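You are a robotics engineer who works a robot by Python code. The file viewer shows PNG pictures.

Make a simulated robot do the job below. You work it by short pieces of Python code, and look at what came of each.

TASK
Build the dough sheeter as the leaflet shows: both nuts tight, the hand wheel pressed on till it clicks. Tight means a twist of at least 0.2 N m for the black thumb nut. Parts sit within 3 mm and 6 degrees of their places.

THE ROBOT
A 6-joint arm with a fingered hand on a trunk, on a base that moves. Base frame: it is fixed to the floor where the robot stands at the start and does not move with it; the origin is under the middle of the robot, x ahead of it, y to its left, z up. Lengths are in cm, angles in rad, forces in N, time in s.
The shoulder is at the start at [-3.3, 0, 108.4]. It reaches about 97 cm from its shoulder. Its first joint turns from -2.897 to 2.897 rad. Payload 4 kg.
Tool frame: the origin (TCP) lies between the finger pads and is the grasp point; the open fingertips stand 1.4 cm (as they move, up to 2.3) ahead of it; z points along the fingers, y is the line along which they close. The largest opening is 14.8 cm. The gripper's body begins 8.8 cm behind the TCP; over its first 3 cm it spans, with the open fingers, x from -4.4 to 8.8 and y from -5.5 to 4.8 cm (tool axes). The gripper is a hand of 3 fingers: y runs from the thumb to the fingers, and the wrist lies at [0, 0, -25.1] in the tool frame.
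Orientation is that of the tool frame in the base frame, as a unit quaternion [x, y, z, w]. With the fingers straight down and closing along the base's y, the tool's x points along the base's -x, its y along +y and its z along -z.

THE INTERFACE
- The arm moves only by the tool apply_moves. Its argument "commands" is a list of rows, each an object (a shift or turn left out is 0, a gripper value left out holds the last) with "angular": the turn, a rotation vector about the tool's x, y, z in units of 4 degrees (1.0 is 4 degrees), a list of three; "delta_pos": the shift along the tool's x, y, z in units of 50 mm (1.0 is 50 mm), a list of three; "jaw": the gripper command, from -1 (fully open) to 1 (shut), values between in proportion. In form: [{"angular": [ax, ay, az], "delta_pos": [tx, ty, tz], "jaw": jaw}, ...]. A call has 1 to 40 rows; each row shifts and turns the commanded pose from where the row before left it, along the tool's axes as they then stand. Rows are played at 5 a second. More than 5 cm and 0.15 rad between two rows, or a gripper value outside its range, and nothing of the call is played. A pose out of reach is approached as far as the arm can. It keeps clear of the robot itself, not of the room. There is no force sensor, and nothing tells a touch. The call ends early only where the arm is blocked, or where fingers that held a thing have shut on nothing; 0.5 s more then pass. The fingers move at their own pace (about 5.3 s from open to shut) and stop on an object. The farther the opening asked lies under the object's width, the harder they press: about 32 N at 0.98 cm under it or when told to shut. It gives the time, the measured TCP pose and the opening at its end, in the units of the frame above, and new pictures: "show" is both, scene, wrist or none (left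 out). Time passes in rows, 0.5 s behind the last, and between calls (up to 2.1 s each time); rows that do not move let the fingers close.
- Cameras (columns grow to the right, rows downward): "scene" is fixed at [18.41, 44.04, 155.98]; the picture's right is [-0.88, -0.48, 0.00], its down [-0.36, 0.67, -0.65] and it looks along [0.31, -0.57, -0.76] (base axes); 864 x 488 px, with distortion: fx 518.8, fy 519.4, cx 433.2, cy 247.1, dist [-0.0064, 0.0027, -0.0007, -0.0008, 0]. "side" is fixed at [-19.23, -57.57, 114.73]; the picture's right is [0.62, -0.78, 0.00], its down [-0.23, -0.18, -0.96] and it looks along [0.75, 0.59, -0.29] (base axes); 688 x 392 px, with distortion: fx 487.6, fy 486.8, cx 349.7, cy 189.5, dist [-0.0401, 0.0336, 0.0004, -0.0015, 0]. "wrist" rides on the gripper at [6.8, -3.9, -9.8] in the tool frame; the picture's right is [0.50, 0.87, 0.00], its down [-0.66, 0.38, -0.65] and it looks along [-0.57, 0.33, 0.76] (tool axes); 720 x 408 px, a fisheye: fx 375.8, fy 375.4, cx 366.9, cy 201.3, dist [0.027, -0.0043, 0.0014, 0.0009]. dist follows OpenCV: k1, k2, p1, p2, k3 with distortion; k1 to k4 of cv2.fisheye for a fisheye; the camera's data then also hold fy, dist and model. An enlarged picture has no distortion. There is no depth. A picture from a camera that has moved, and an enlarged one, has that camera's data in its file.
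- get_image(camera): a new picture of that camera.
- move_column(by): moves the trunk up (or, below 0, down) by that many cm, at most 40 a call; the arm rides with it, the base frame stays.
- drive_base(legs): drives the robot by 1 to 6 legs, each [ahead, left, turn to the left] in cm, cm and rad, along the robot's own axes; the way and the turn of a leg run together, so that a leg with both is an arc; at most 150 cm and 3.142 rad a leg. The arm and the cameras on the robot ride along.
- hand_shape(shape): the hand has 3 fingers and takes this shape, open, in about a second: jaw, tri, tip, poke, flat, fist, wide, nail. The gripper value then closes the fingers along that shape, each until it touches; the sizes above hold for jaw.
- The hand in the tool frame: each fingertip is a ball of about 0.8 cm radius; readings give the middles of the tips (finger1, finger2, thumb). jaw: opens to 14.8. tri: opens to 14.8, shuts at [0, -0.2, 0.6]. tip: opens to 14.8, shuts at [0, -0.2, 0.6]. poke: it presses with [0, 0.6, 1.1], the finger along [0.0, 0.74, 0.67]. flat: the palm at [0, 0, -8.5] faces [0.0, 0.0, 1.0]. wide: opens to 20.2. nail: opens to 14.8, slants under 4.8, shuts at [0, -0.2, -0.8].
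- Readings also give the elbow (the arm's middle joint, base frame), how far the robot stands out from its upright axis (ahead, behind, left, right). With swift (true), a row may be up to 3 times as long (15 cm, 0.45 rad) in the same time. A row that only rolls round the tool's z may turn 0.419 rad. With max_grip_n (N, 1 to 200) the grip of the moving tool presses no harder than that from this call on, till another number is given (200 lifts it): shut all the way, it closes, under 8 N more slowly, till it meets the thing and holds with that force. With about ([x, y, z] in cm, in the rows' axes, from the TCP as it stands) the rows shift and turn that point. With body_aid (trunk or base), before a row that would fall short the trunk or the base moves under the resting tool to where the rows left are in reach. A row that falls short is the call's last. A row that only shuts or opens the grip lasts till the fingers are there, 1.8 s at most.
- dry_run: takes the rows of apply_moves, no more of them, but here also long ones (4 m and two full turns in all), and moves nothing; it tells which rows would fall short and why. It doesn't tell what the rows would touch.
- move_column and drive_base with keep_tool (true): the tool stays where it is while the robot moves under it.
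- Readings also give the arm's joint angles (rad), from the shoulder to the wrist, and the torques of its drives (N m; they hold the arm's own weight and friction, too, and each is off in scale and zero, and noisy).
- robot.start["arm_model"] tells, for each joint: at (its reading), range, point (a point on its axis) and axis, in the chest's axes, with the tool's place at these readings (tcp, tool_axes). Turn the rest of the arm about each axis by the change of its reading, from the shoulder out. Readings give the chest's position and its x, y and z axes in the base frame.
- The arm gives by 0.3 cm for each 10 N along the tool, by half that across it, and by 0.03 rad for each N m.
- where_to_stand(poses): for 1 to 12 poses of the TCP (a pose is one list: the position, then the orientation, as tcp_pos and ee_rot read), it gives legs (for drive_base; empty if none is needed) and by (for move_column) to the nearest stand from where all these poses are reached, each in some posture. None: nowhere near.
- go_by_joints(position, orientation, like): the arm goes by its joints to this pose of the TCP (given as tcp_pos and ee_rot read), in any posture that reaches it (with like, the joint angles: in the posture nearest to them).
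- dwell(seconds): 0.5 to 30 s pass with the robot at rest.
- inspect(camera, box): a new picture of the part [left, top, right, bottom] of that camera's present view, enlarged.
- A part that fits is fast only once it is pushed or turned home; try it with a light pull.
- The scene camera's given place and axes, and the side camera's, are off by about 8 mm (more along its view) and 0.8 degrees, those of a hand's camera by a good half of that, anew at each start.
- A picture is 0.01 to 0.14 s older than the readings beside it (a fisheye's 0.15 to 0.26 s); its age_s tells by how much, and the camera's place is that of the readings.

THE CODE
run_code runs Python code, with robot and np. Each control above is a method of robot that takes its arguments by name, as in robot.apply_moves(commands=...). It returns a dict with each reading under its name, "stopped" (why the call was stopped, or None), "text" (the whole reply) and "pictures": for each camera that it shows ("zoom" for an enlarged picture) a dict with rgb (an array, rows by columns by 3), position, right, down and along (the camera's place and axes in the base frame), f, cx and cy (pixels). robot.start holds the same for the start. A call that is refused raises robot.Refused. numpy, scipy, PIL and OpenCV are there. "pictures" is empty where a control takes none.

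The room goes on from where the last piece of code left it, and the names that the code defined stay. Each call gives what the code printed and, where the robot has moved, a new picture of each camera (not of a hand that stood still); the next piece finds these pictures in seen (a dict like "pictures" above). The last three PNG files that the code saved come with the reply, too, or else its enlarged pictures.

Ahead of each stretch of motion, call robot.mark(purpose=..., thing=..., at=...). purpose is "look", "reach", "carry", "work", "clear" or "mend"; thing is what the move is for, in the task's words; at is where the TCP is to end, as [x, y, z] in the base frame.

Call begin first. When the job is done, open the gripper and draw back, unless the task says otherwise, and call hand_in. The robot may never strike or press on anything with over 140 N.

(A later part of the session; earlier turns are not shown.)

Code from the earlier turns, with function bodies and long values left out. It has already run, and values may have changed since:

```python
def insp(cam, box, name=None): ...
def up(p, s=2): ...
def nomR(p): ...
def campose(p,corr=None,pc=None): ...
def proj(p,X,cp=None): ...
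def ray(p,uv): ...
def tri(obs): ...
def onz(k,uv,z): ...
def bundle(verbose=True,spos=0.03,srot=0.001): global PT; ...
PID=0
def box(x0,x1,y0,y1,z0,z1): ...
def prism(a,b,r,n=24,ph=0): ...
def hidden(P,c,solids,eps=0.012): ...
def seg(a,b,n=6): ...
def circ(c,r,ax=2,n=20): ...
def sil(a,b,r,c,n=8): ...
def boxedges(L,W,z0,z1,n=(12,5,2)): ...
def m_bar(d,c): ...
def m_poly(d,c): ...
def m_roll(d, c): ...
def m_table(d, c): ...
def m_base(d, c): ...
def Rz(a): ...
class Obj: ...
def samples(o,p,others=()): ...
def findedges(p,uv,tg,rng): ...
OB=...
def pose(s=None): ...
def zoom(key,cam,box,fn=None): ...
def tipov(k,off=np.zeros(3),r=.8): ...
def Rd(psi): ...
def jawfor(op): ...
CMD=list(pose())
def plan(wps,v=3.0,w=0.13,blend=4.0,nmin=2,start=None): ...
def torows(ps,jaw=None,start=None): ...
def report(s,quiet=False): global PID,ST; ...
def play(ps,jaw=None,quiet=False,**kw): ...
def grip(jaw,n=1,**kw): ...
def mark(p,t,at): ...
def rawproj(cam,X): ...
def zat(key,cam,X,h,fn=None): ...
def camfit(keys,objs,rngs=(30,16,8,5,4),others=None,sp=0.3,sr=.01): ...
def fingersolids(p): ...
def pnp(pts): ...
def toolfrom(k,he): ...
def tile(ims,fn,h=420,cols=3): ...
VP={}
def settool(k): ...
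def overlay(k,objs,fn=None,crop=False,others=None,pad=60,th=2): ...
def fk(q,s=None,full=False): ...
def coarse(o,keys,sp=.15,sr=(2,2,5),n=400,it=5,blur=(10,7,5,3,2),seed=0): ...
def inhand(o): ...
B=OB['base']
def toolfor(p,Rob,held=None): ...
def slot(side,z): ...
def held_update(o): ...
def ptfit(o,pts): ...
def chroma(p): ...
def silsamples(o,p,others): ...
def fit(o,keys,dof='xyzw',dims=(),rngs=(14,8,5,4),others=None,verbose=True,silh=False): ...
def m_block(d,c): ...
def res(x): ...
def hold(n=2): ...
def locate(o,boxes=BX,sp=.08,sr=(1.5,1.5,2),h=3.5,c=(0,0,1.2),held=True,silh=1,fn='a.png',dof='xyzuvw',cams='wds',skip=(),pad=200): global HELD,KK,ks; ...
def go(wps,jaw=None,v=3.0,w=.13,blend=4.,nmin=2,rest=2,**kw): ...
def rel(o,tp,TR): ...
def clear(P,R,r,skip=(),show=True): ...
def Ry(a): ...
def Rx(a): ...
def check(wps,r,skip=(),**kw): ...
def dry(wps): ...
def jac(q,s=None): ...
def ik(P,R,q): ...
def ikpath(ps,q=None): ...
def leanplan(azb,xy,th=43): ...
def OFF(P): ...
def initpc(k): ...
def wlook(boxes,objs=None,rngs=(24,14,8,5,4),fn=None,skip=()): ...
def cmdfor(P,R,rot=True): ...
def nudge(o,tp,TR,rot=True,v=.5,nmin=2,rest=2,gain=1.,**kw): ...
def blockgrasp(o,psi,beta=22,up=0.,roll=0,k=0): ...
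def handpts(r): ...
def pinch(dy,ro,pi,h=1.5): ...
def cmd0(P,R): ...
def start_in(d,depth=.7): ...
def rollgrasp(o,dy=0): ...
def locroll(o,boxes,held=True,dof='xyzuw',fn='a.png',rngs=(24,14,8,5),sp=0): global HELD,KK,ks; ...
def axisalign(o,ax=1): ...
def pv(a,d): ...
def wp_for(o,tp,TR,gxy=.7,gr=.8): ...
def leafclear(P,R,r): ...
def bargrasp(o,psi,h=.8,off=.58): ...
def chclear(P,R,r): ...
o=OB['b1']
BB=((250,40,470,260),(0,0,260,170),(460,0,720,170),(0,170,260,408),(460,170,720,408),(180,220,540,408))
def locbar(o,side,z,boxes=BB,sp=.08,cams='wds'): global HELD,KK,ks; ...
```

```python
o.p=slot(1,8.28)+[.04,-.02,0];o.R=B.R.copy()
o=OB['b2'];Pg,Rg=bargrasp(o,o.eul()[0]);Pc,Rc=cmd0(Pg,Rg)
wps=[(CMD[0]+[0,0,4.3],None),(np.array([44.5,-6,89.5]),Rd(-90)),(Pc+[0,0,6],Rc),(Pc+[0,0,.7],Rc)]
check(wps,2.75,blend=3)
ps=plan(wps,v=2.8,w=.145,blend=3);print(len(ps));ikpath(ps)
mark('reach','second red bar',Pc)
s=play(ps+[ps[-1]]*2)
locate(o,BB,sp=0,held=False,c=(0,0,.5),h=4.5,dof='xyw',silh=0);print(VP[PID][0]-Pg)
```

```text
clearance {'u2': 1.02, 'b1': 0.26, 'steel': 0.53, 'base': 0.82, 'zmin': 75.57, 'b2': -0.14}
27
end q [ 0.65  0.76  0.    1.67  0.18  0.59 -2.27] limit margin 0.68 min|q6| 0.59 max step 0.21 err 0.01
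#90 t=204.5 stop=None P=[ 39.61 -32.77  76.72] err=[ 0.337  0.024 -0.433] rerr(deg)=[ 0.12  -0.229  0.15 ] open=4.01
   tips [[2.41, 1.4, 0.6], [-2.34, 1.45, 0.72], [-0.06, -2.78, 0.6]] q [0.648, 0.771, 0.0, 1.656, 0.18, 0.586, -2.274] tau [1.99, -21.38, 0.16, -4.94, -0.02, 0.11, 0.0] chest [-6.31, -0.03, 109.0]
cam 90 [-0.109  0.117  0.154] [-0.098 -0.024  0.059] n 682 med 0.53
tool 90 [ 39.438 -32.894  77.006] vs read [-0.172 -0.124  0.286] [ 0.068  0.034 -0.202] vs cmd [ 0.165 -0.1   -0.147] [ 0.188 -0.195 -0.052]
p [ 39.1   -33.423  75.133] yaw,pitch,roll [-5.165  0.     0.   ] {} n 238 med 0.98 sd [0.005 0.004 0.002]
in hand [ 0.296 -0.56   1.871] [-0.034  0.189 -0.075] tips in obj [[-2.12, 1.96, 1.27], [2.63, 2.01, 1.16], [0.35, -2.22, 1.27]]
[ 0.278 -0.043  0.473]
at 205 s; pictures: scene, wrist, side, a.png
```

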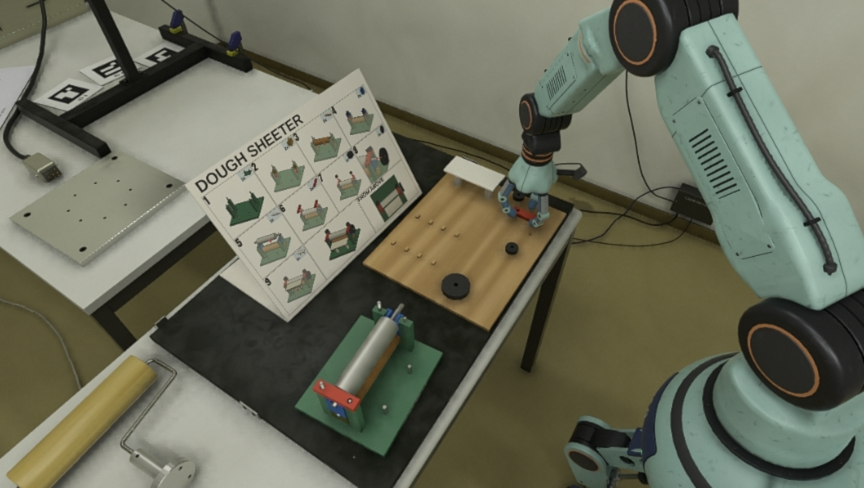

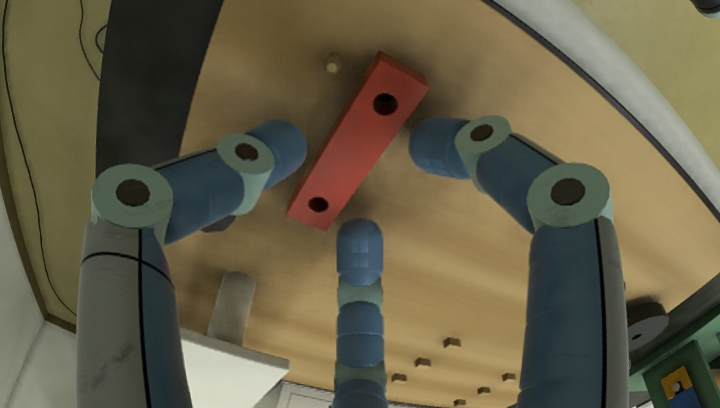

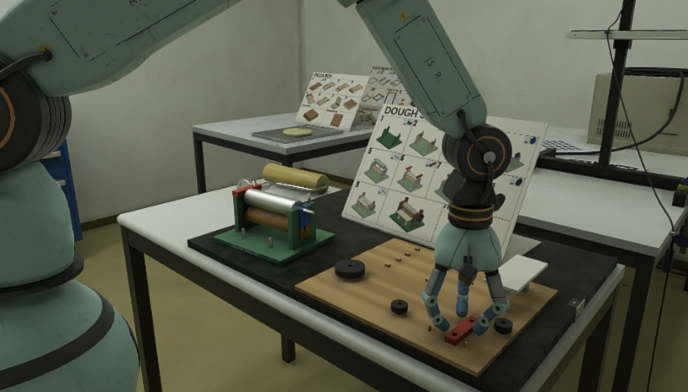

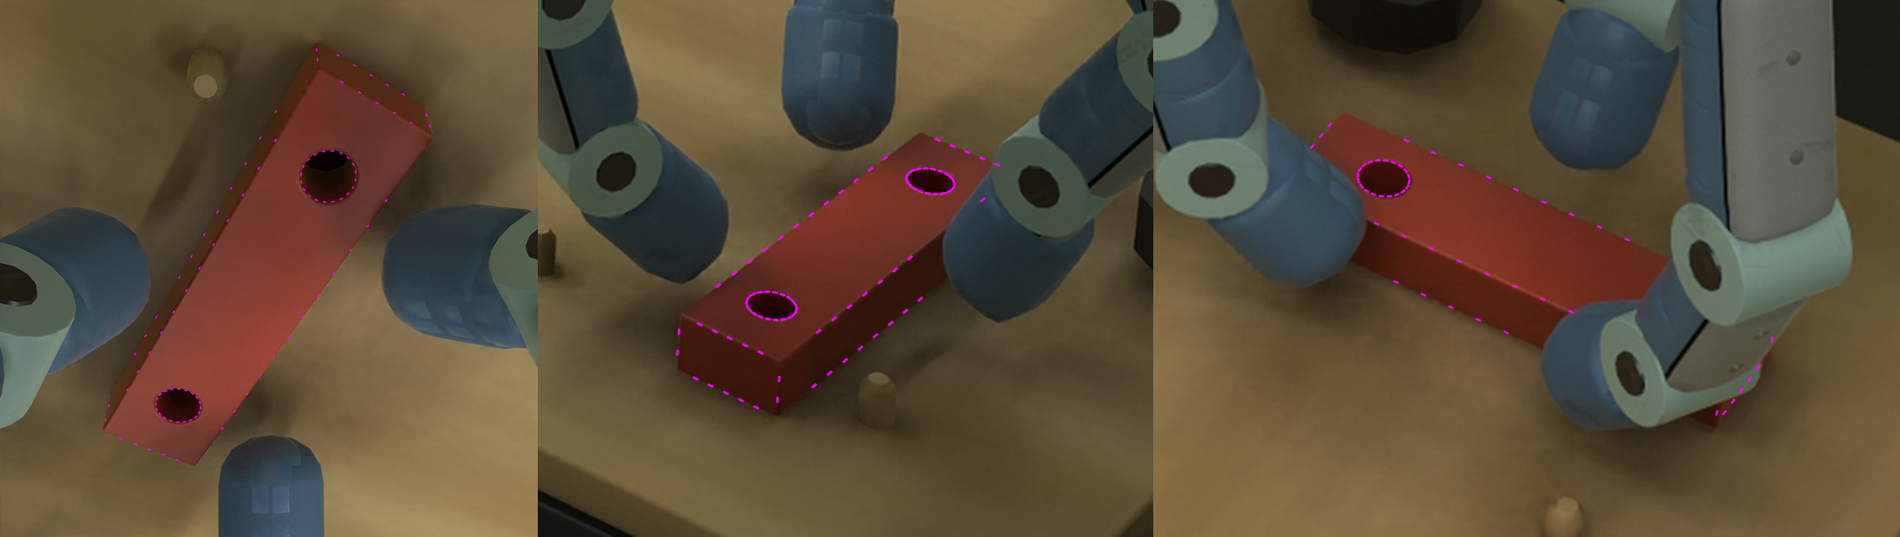

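```python
P=CMD[0]+o.R@[-.22,.03,-.54]
ps=plan([(P,None)],v=.6);print(len(ps))
s=play(ps+[ps[-1]]*5,jaw=lambda i,n: jawfor(3.9) if i<2 else 1,max_grip_n=5)
mark('carry','second red bar',slot(-1,10))
s=go([(P+[0,0,.9],None)],v=.7,rest=2)
o.p=o.p+[0,0,.85]
locate(o,BB,sp=.15,sr=(4,2,2),held=False,c=(0,0,.5),h=4.5,silh=0)
```

```text
3
#91 t=206.6 stop=None P=[ 39.23 -32.89  76.29] err=[ 0.174 -0.146 -0.323] rerr(deg)=[ 0.12  -0.229  0.15 ] open=2.29
   tips [[1.17, 0.81, 0.4], [-0.9, 0.64, 0.44], [-0.01, -2.16, 0.64]] q [0.651, 0.777, 0.0, 1.665, 0.183, 0.574, -2.281] tau [1.65, -20.88, 0.2, -4.53, 0.0, 0.1, 0.02] chest [-6.32, -0.03, 108.99]
#92 t=207.7 stop=None P=[ 39.32 -32.94  77.31] err=[ 0.264 -0.196 -0.203] rerr(deg)=[ 0.12  -0.229  0.15 ] open=2.13
   tips [[1.06, 0.75, 0.28], [-0.56, 0.67, 0.36], [-0.02, -2.04, 0.51]] q [0.651, 0.759, 0.0, 1.669, 0.18, 0.588, -2.279] tau [1.72, -20.87, 0.47, -5.23, 0.05, 0.08, -0.06] chest [-6.31, -0.03, 108.99]
cam 92 [-0.149  0.2    0.16 ] [-0.062  0.014 -0.036] n 752 med 0.51
tool 92 [ 39.156 -32.943  77.45 ] vs read [-0.164 -0.003  0.14 ] [ 0.064  0.049 -0.209] vs cmd [ 0.099 -0.199 -0.063] [ 0.183 -0.18  -0.059]
p [ 39.085 -33.759  75.901] yaw,pitch,roll [ -7.039   1.079 -11.418] {} n 170 med 0.62 sd [0.008 0.009 0.01  0.01  0.003 0.002]
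in hand [ 0.002 -0.822  1.547] [ -1.902   1.251 -11.493] tips in obj [[-1.14, 1.26, 1.52], [0.49, 1.24, 1.48], [0.04, -1.4, 0.78]]
at 208 s; pictures: scene, wrist, side, a.png
```

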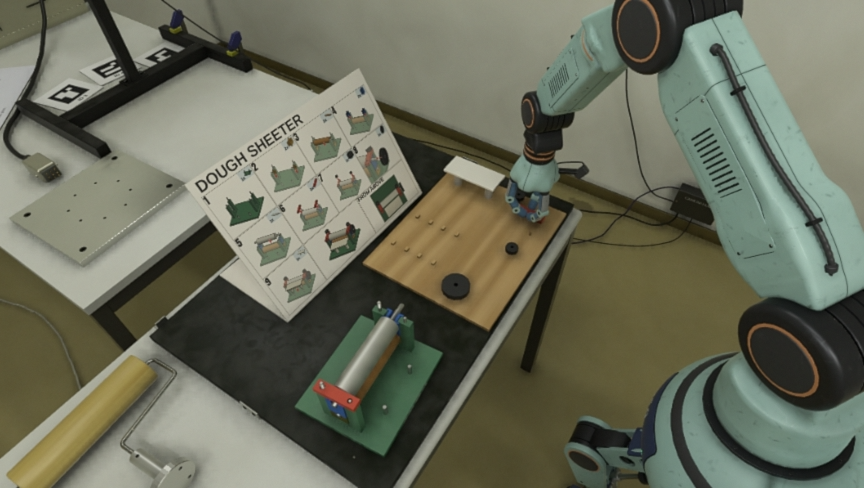

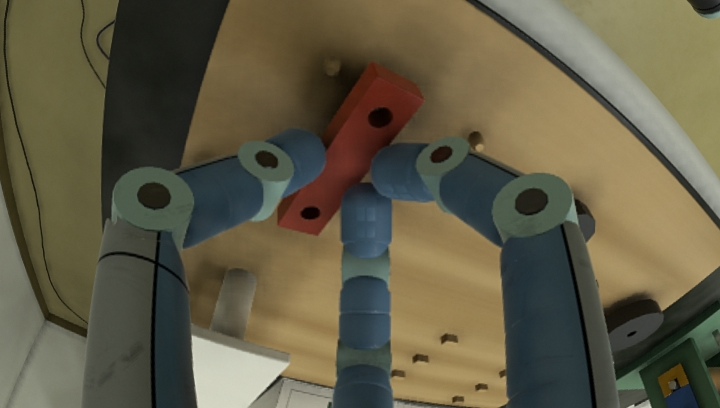

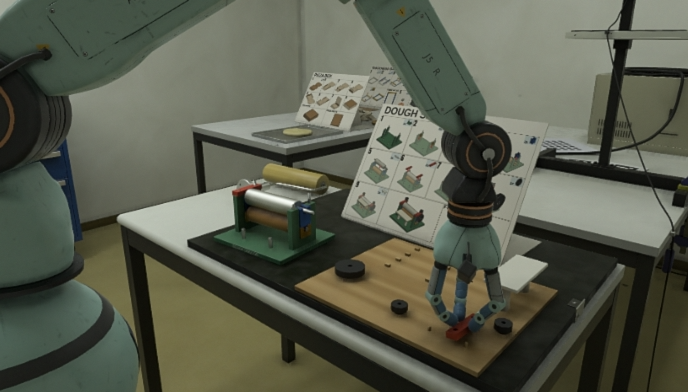

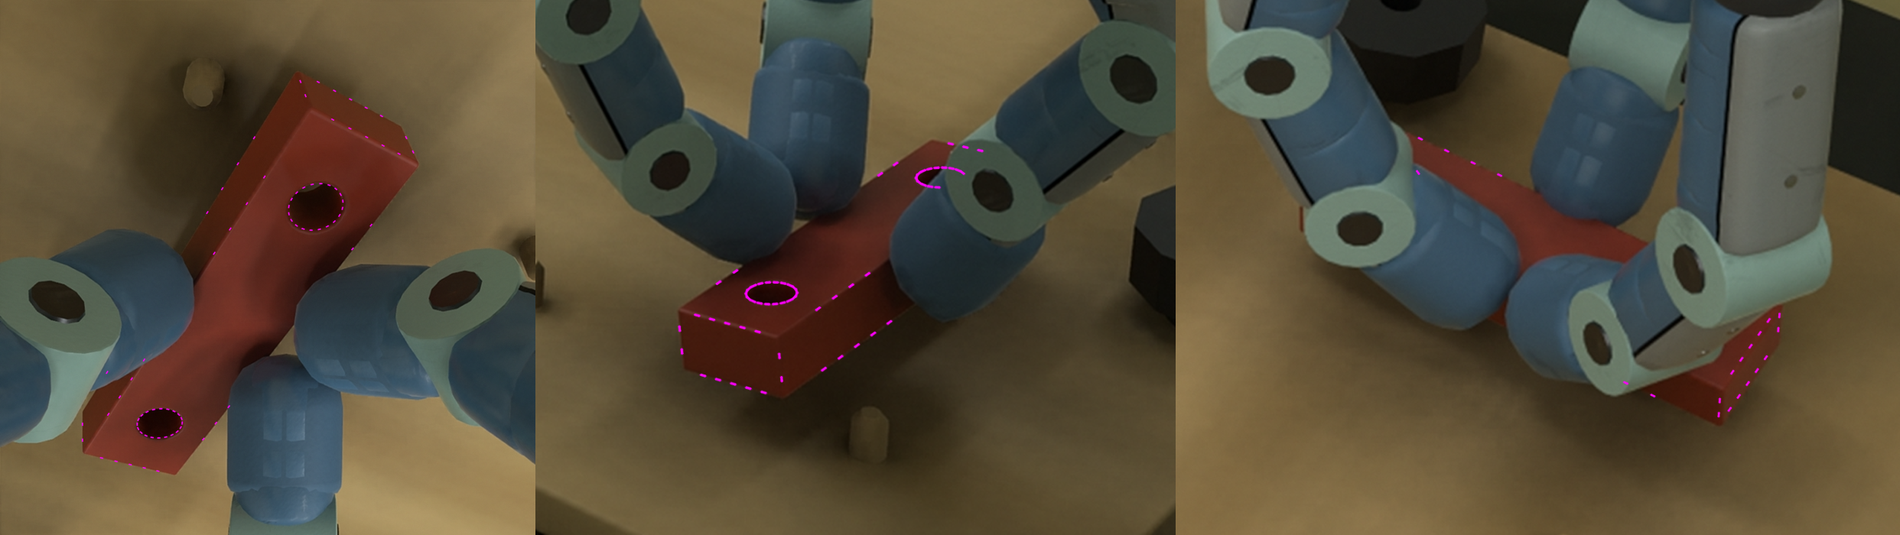

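```python
mark('mend','second red bar',CMD[0]+[0,0,-1.1])
s=go([(CMD[0]+[0,0,-.75],None)],v=.6,rest=0)
s=play(hold(2),jaw=jawfor(3.7))
o.p=np.array([39.085,-33.7,75.133]);o.R=Rz(-7)
locate(o,BB,sp=.15,sr=(.01,.01,2),held=False,c=(0,0,.5),h=4.5,silh=0,dof='xyw')
```

```text
#93 t=208.4 stop=None P=[ 39.27 -32.7   76.61] err=[ 0.214  0.044 -0.153] rerr(deg)=[ 0.12  -0.229  0.15 ] open=2.13
   tips [[1.06, 0.75, 0.28], [-0.56, 0.67, 0.36], [-0.02, -2.04, 0.51]] q [0.651, 0.771, 0.0, 1.665, 0.183, 0.578, -2.281] tau [1.16, -19.0, 0.34, -4.13, 0.13, -0.05, -0.08] chest [-6.32, -0.03, 109.0]
#94 t=209.6 stop=None P=[ 39.34 -32.87  76.37] err=[ 0.284 -0.126 -0.393] rerr(deg)=[ 0.12  -0.229  0.15 ] open=3.76
   tips [[2.16, 1.36, 0.56], [-2.18, 1.36, 0.59], [-0.03, -2.75, 0.56]] q [0.651, 0.775, 0.0, 1.665, 0.183, 0.576, -2.281] tau [1.74, -21.37, 0.11, -4.98, 0.0, 0.01, -0.05] chest [-6.31, -0.03, 108.99]
cam 94 [0.046 0.188 0.175] [-0.057 -0.014 -0.028] n 690 med 0.53
tool 94 [ 39.13  -32.933  76.685] vs read [-0.21  -0.063  0.315] [ 0.08   0.055 -0.217] vs cmd [ 0.074 -0.189 -0.078] [ 0.199 -0.174 -0.067]
p [ 39.097 -33.679  75.133] yaw,pitch,roll [-7.476 -0.002  0.   ] {} n 227 med 0.95 sd [0.005 0.004 0.002]
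in hand [-0.03  -0.748  1.551] [-2.33   0.162 -0.091] tips in obj [[-2.28, 2.02, 0.99], [2.06, 2.19, 0.97], [0.08, -2.0, 0.99]]
at 210 s; pictures: scene, wrist, side, a.png
```

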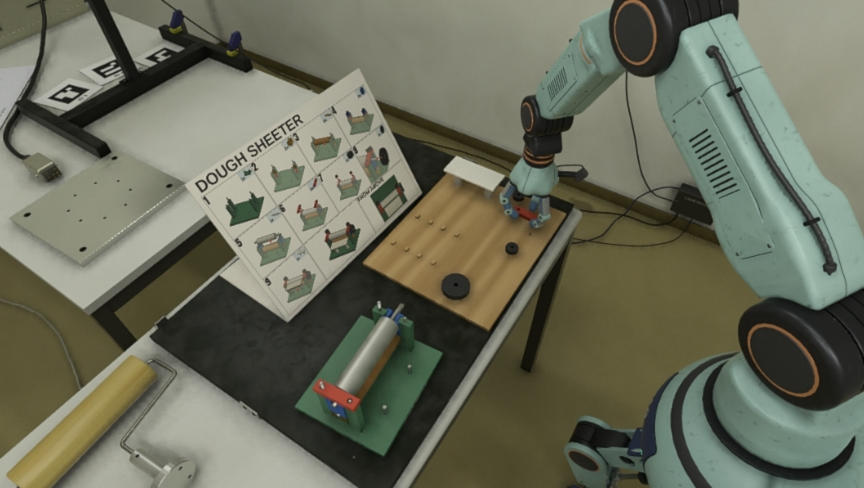

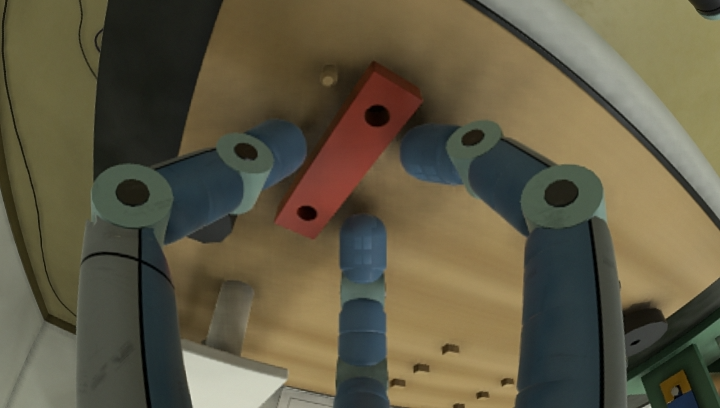

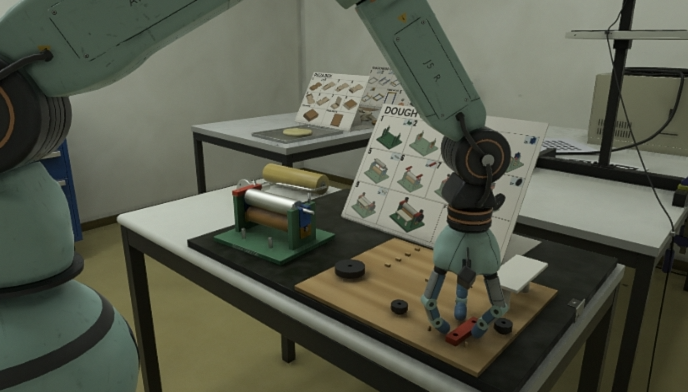

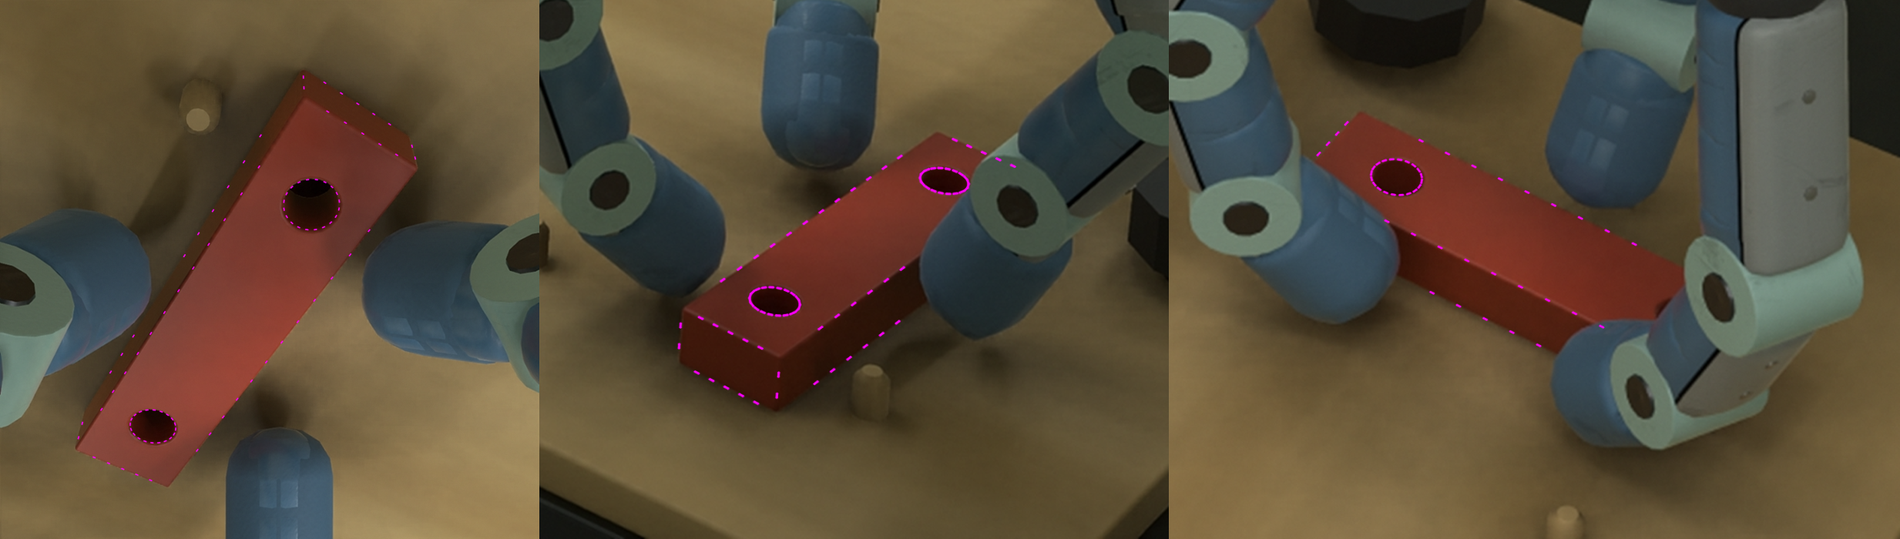

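```python
P=CMD[0]+o.R@[.03,-.09,-.38];Rn=Rz(-2.3)@CMD[1]
ps=plan([(P,Rn)],v=.6);print(len(ps))
s=play(ps+[ps[-1]]*6,jaw=lambda i,n: jawfor(3.7) if i<2 else 1,max_grip_n=5)
ks=wlook(BB,skip=['b2']);inhand(o)
mark('carry','second red bar',slot(-1,10))
s=go([(P+[0,0,.9],None)],v=.7,rest=2)
o.p=o.p+[0,0,.85]
locate(o,BB,sp=.15,sr=(4,2,2),held=False,c=(0,0,.5),h=4.5,silh=0)
```

```text
2
#95 t=212.7 stop=None P=[ 39.26 -32.91  76.14] err=[ 0.186 -0.073 -0.243] rerr(deg)=[ 0.123 -0.119  0.041] open=2.47
   tips [[1.09, 0.9, 0.36], [-1.07, 0.9, 0.42], [-0.02, -2.23, 0.62]] q [0.653, 0.784, 0.0, 1.66, 0.183, 0.572, -2.244] tau [1.42, -21.14, 0.28, -4.83, 0.04, 0.04, -0.02] chest [-6.31, -0.03, 108.99]
cam 95 [0.009 0.041 0.157] [-0.06  -0.015 -0.063] n 664 med 0.52
tool 95 [ 39.144 -33.095  76.332] vs read [-0.116 -0.185  0.192] [ 0.067 -0.024 -0.073] vs cmd [ 0.07  -0.258 -0.051] [ 0.19  -0.144 -0.032]
in hand [-0.026 -0.587  1.198] [-0.064  0.128 -0.077] tips in obj [[-1.12, 1.48, 0.84], [1.04, 1.49, 0.78], [-0.01, -1.64, 0.58]]
#96 t=213.8 stop=None P=[ 39.33 -32.98  76.81] err=[ 0.256 -0.143 -0.473] rerr(deg)=[ 0.115 -0.234  0.041] open=2.47
   tips [[1.09, 0.9, 0.36], [-1.07, 0.9, 0.42], [-0.02, -2.23, 0.62]] q [0.653, 0.768, 0.0, 1.663, 0.18, 0.586, -2.241] tau [1.46, -20.84, 0.32, -5.02, 0.02, 0.08, 0.01] chest [-6.31, -0.03, 108.99]
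cam 96 [-0.084  0.158  0.111] [-0.006 -0.071 -0.109] n 718 med 0.53
tool 96 [ 39.167 -33.102  77.159] vs read [-0.163 -0.122  0.349] [ 0.063  0.058 -0.087] vs cmd [ 0.093 -0.265 -0.124] [ 0.178 -0.175 -0.046]
p [ 39.188 -33.724  75.986] yaw,pitch,roll [-7.504  0.105  2.6  ] {} n 195 med 0.68 sd [0.008 0.007 0.009 0.008 0.002 0.002]
in hand [-0.098 -0.615  1.173] [-0.079  0.267  2.53 ] tips in obj [[-1.19, 1.55, 0.74], [0.97, 1.55, 0.69], [-0.08, -1.59, 0.62]]
at 214 s; pictures: scene, wrist, side, a.png
```

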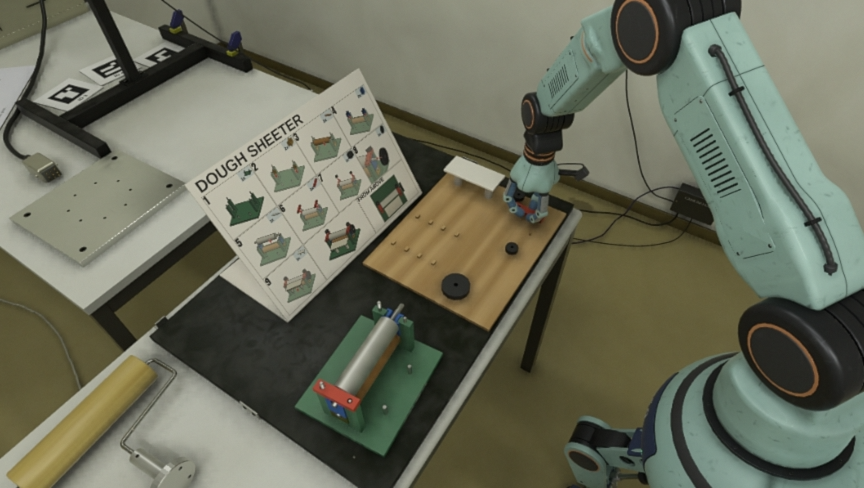

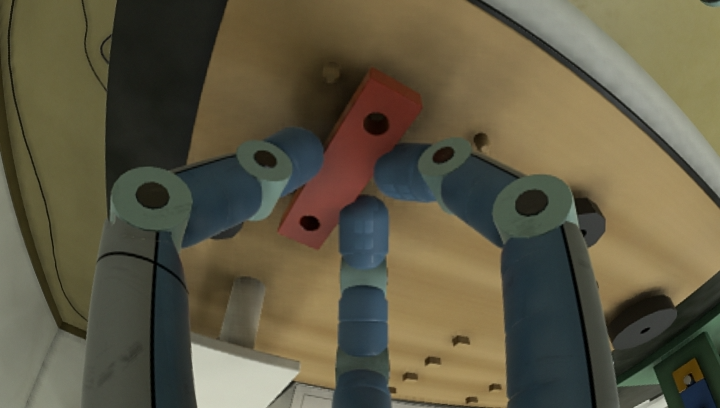

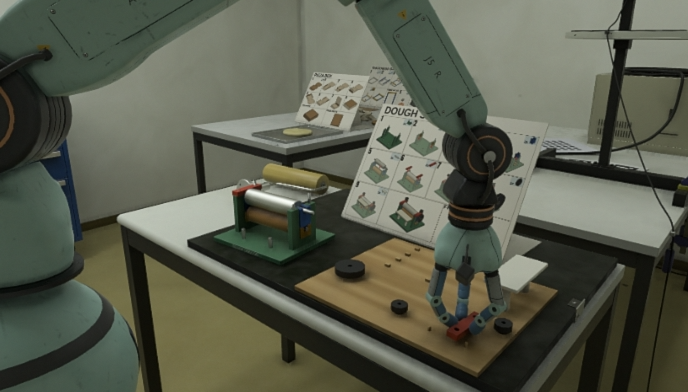

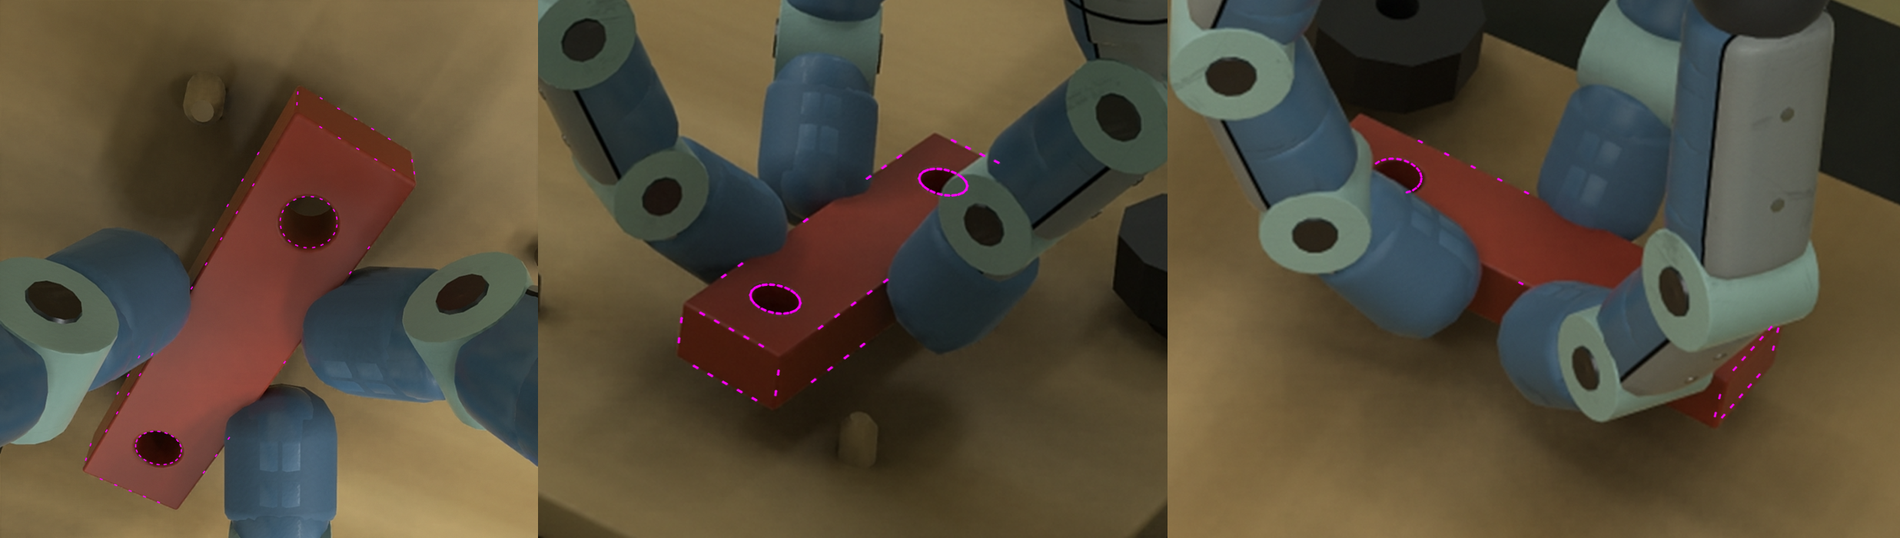

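```python
Pt,Rt=toolfor(slot(-1,10.51+.6),B.R);Pc,Rc=cmd0(Pt,Rt);Pc=Pc+[-.08,.1,.05]
wps=[(CMD[0]+[0,2,6],None),(Pc+[-1,-8,2],Rc),(Pc+[0,0,1.6],Rc),(Pc,Rc)]
ps=plan(wps,v=2.1,blend=3);print(len(ps));ikpath(ps)
s=play(ps+[ps[-1]]*2)
locbar(o,-1,10.51)
```

```text
25
end q [-0.17  0.49  0.    1.76 -0.11  0.73 -1.35] limit margin 0.68 min|q6| 0.59 max step 0.05 err 0.00
#97 t=219.3 stop=None P=[47.65  7.5  87.39] err=[ 0.03   0.096 -0.32 ] rerr(deg)=[ 0.022 -0.044 -0.156] open=2.47
   tips [[1.09, 0.9, 0.36], [-1.07, 0.9, 0.42], [-0.02, -2.23, 0.62]] q [-0.173, 0.492, 0.0, 1.765, -0.11, 0.73, -1.347] tau [-1.05, -19.21, 0.22, -5.58, -0.04, -0.02, -0.03] chest [-6.32, -0.03, 108.99]
cam 97 [ 0.045 -0.201  0.182] [-0.006  0.086 -0.005] n 824 med 0.53
tool 97 [47.581  6.984 87.588] vs read [-0.069 -0.516  0.198] [ 0.25   0.074 -0.179] vs cmd [-0.039 -0.419 -0.122] [ 0.272  0.03  -0.336]
p [47.679  6.33  86.477] yaw,pitch,roll [1.186 0.153 0.456] {} n 170 med 0.94 sd [0.008 0.01  0.008 0.01  0.002 0.002]
in hand [-0.075 -0.61   1.138] [-0.343  0.405  2.842] tips in obj [[-1.18, 1.54, 0.69], [0.98, 1.55, 0.65], [-0.05, -1.59, 0.6]]
off target [0.022 0.004 0.481] deg [ 0.456  0.151 -0.436]
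hole [ 0.021 -0.014  0.475] stud
hole [0.024 0.022 1.688] pin
at 219 s; pictures: scene, wrist, side, a.png
```

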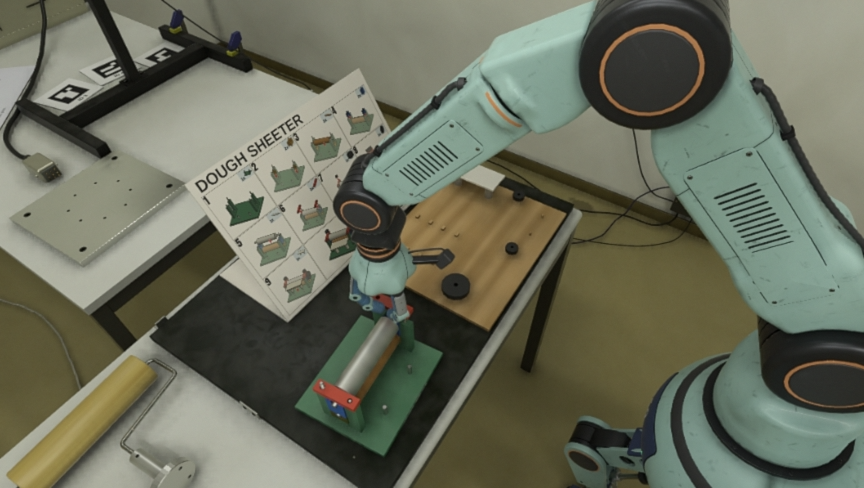

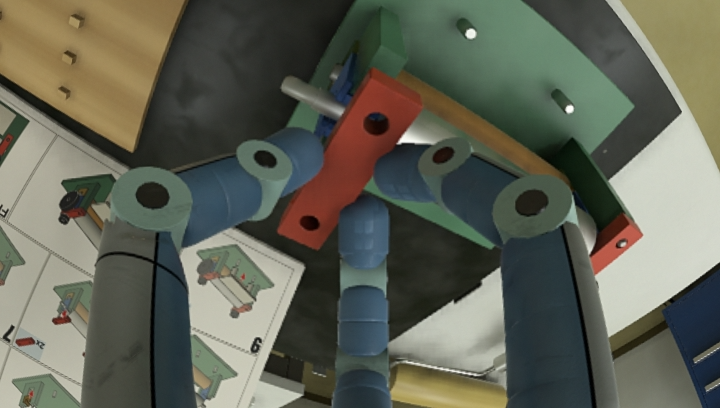

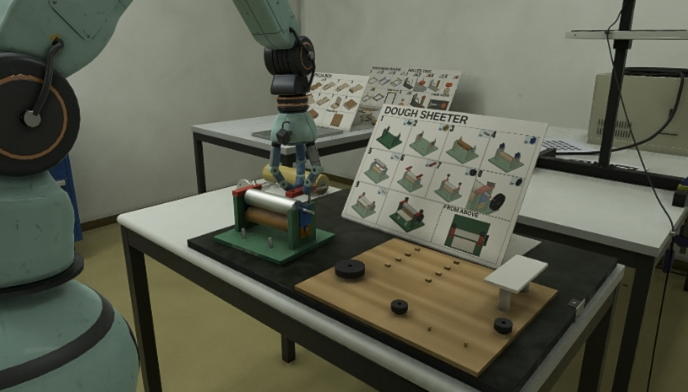

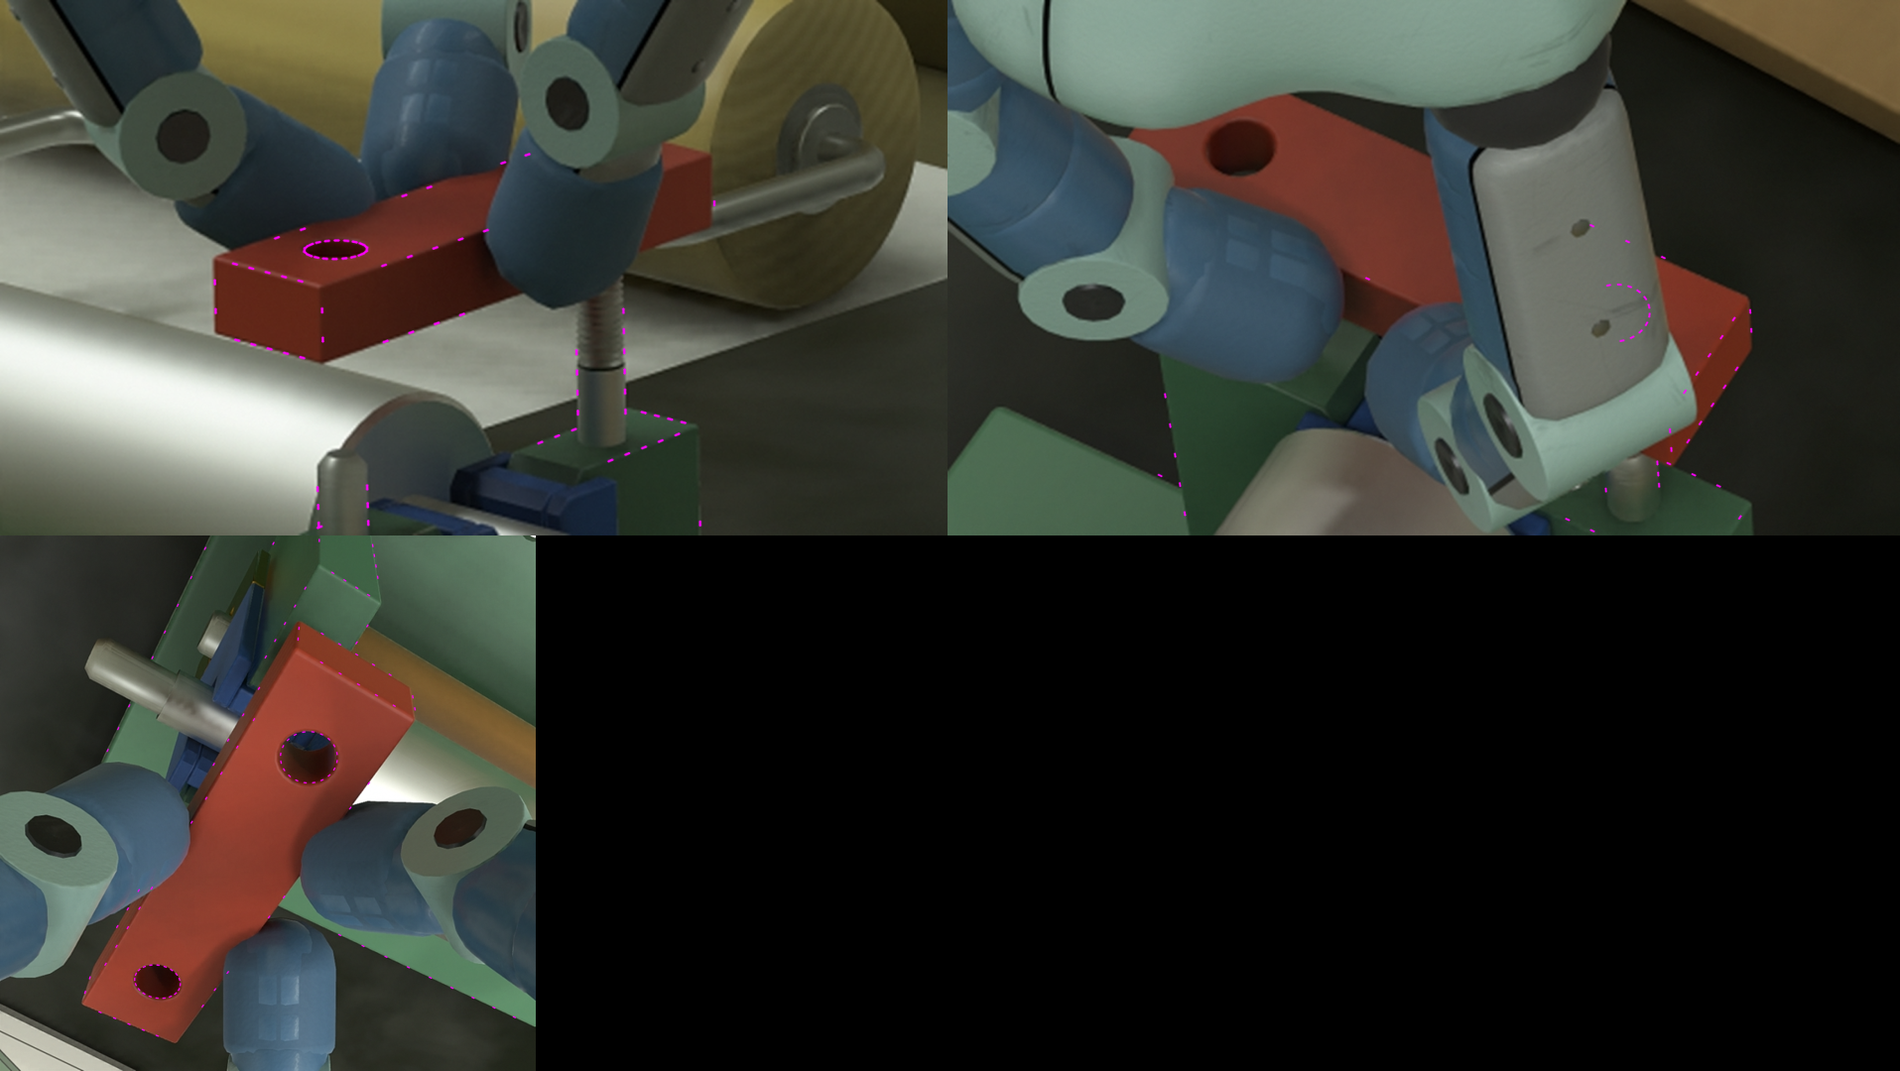

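```python
s=go([wp_for(o,slot(-1,9.9),B.R,gxy=.7,gr=.7)],v=.35)
locbar(o,-1,8.26)
```

```text
#98 t=221.0 stop=None P=[47.68  7.3  86.48] err=[ 0.081 -0.106 -0.136] rerr(deg)=[-0.005 -0.154  0.003] open=2.35
   tips [[0.95, 0.83, 0.43], [-1.01, 0.97, 0.37], [0.03, -2.11, 0.5]] q [-0.173, 0.51, 0.0, 1.77, -0.127, 0.703, -1.342] tau [-0.37, -17.47, 0.11, -5.33, -0.14, -0.25, -0.06] chest [-6.35, -0.02, 108.99]
cam 98 [-0.05  -0.269  0.128] [-0.008  0.     0.059] n 660 med 0.67
tool 98 [47.583  6.897 86.569] vs read [-0.097 -0.403  0.089] [ 0.089 -0.093 -0.147] vs cmd [-0.015 -0.509 -0.047] [ 0.084 -0.247 -0.143]
p [47.811  6.22  85.552] yaw,pitch,roll [  3.45  -13.698  -2.061] {} n 176 med 0.89 sd [0.006 0.007 0.009 0.008 0.003 0.003]
in hand [-0.193 -0.633  1.053] [  0.725 -13.139   0.938] tips in obj [[-0.95, 1.49, 0.84], [0.97, 1.6, 0.45], [-0.11, -1.46, 0.62]]
off target [ 0.152 -0.11   1.805] deg [ -1.833 -13.728   1.574]
hole [ 0.081 -0.036  0.12 ] stud
hole [ 0.222 -0.184  0.192] pin
at 221 s; pictures: scene, wrist, side, a.png
```

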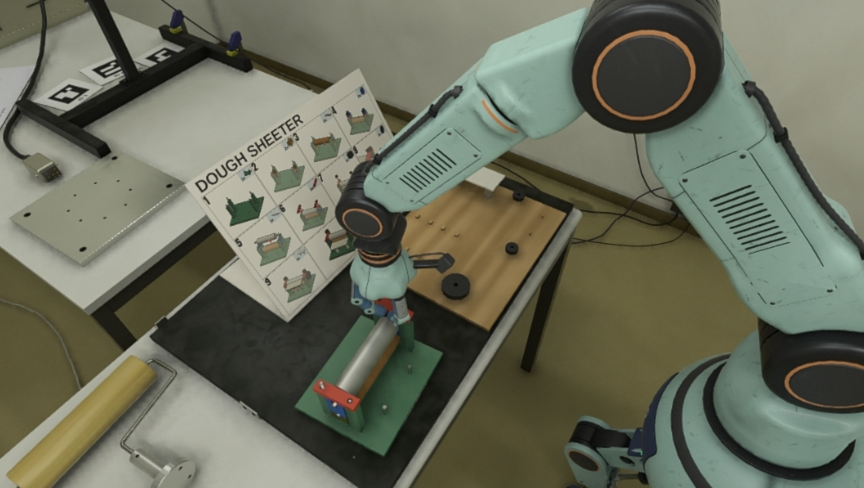

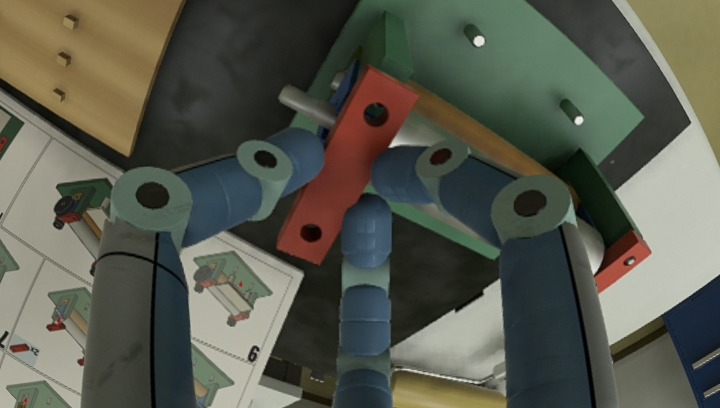

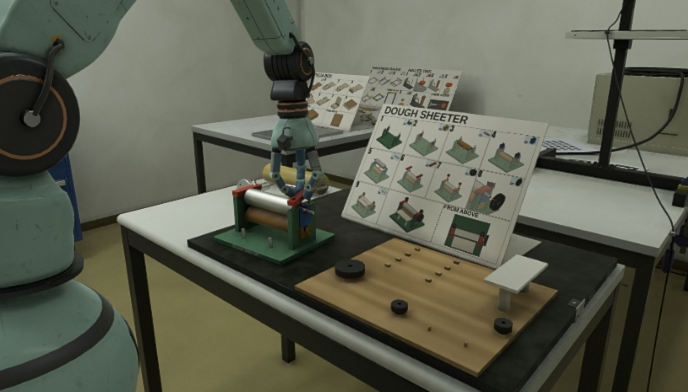

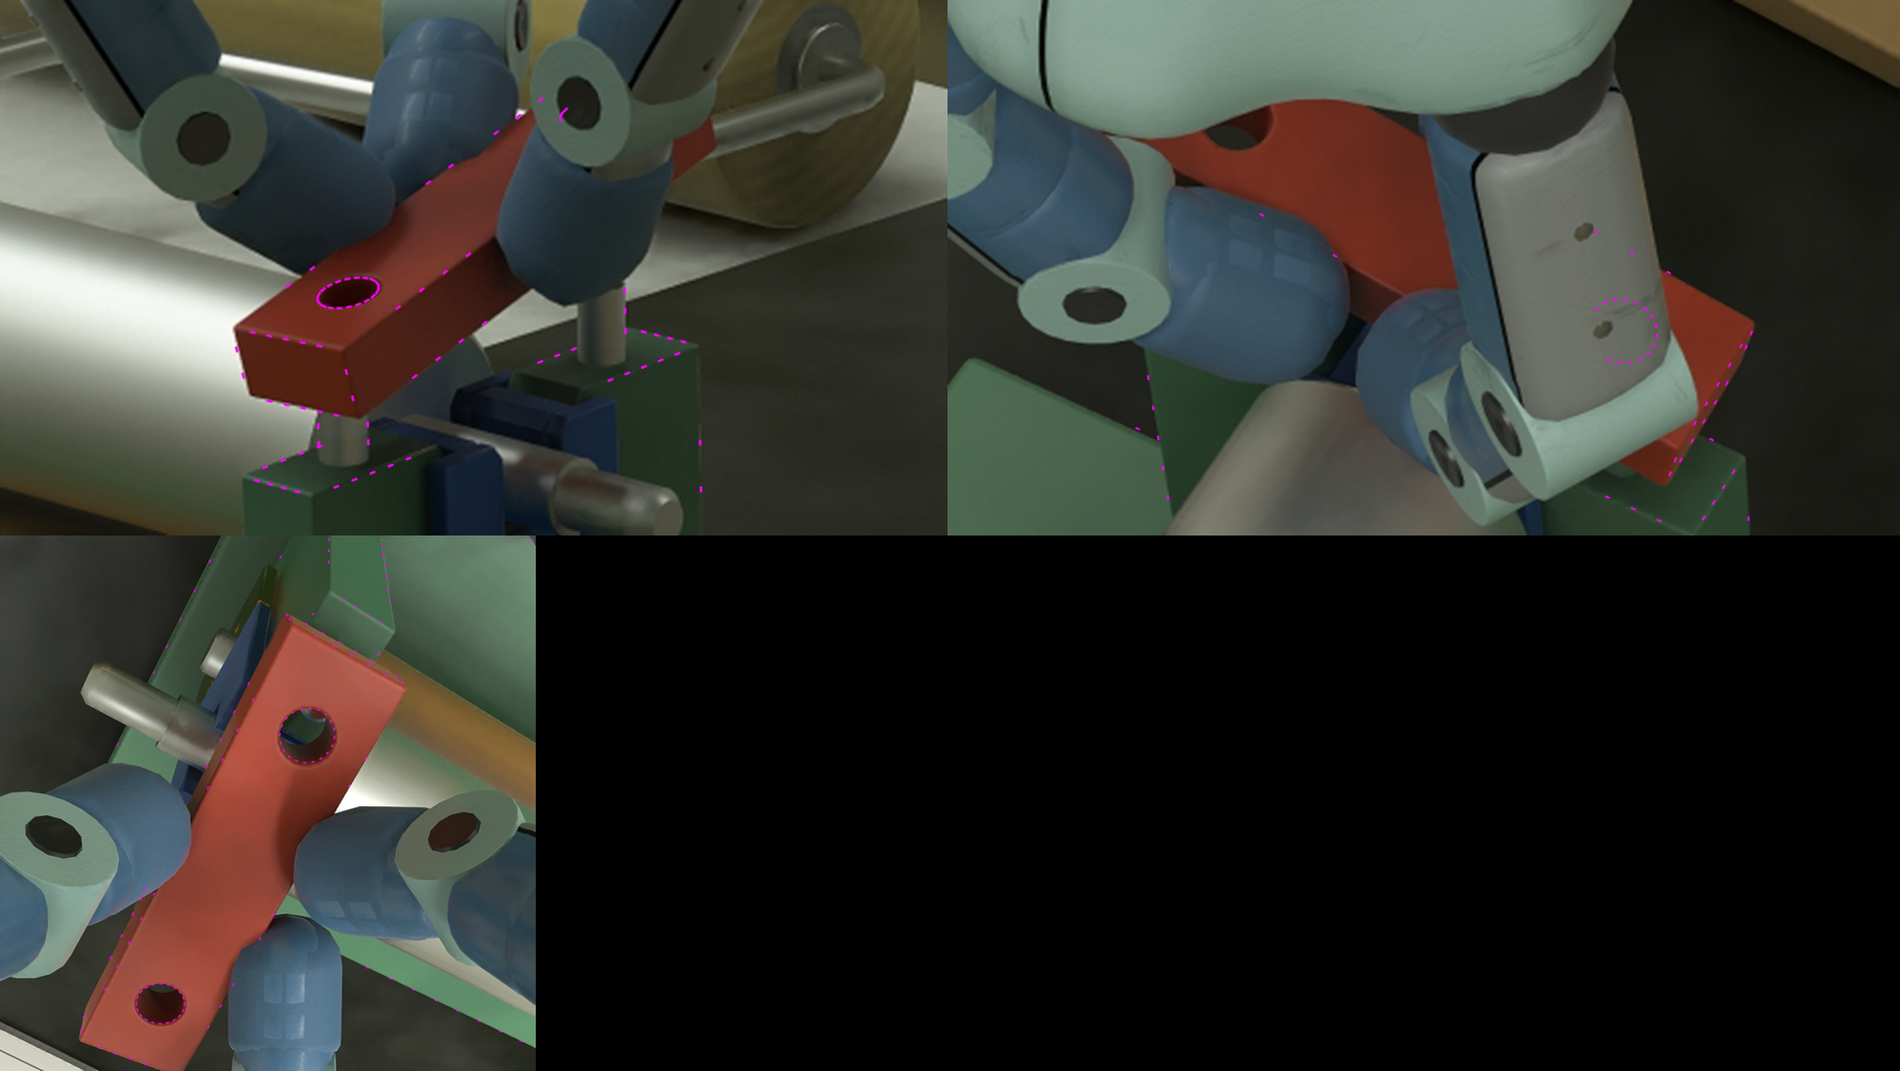

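```python
mark('mend','second red bar',CMD[0]+[0,0,.7])
w1=(CMD[0]+[0,0,.35],None);w2=wp_for(o,slot(-1,10.51+.35),B.R,gxy=.85,gr=.9)
s=go([w1,w2],v=.4,w=.06,blend=.1)
locbar(o,-1,10.51)
```

```text
#99 t=222.9 stop=None P=[47.97  7.39 86.99] err=[ 0.261 -0.085 -0.459] rerr(deg)=[0.287 0.194 0.045] open=2.44
   tips [[0.89, 0.73, 0.34], [-1.23, 0.83, 0.43], [0.03, -2.25, 0.65]] q [-0.145, 0.62, 0.0, 1.536, -0.019, 1.035, -1.433] tau [-0.87, -21.07, 0.33, -5.7, 0.01, 0.2, -0.09] chest [-6.31, -0.03, 109.0]
cam 99 [-0.171 -0.228  0.102] [-0.181 -0.265 -0.006] n 703 med 0.94
tool 99 [47.76   7.008 87.304] vs read [-0.21  -0.382  0.314] [-0.055 -0.394 -0.264] vs cmd [ 0.051 -0.467 -0.145] [ 0.232 -0.2   -0.218]
p [47.871  6.242 86.1  ] yaw,pitch,roll [-2.446 -4.838 -5.069] {} n 192 med 1.03 sd [0.005 0.01  0.008 0.01  0.003 0.002]
in hand [-0.345 -0.744  1.173] [ -3.666 -16.542  -3.234] tips in obj [[-1.03, 1.32, 1.25], [0.96, 1.6, 0.58], [-0.12, -1.56, 0.49]]
off target [ 0.212 -0.089  0.103] deg [-5.236 -4.653 -4.276]
hole [ 0.196 -0.257  0.305] stud
hole [0.228 0.08  1.103] pin
at 223 s; pictures: scene, wrist, side, a.png
```

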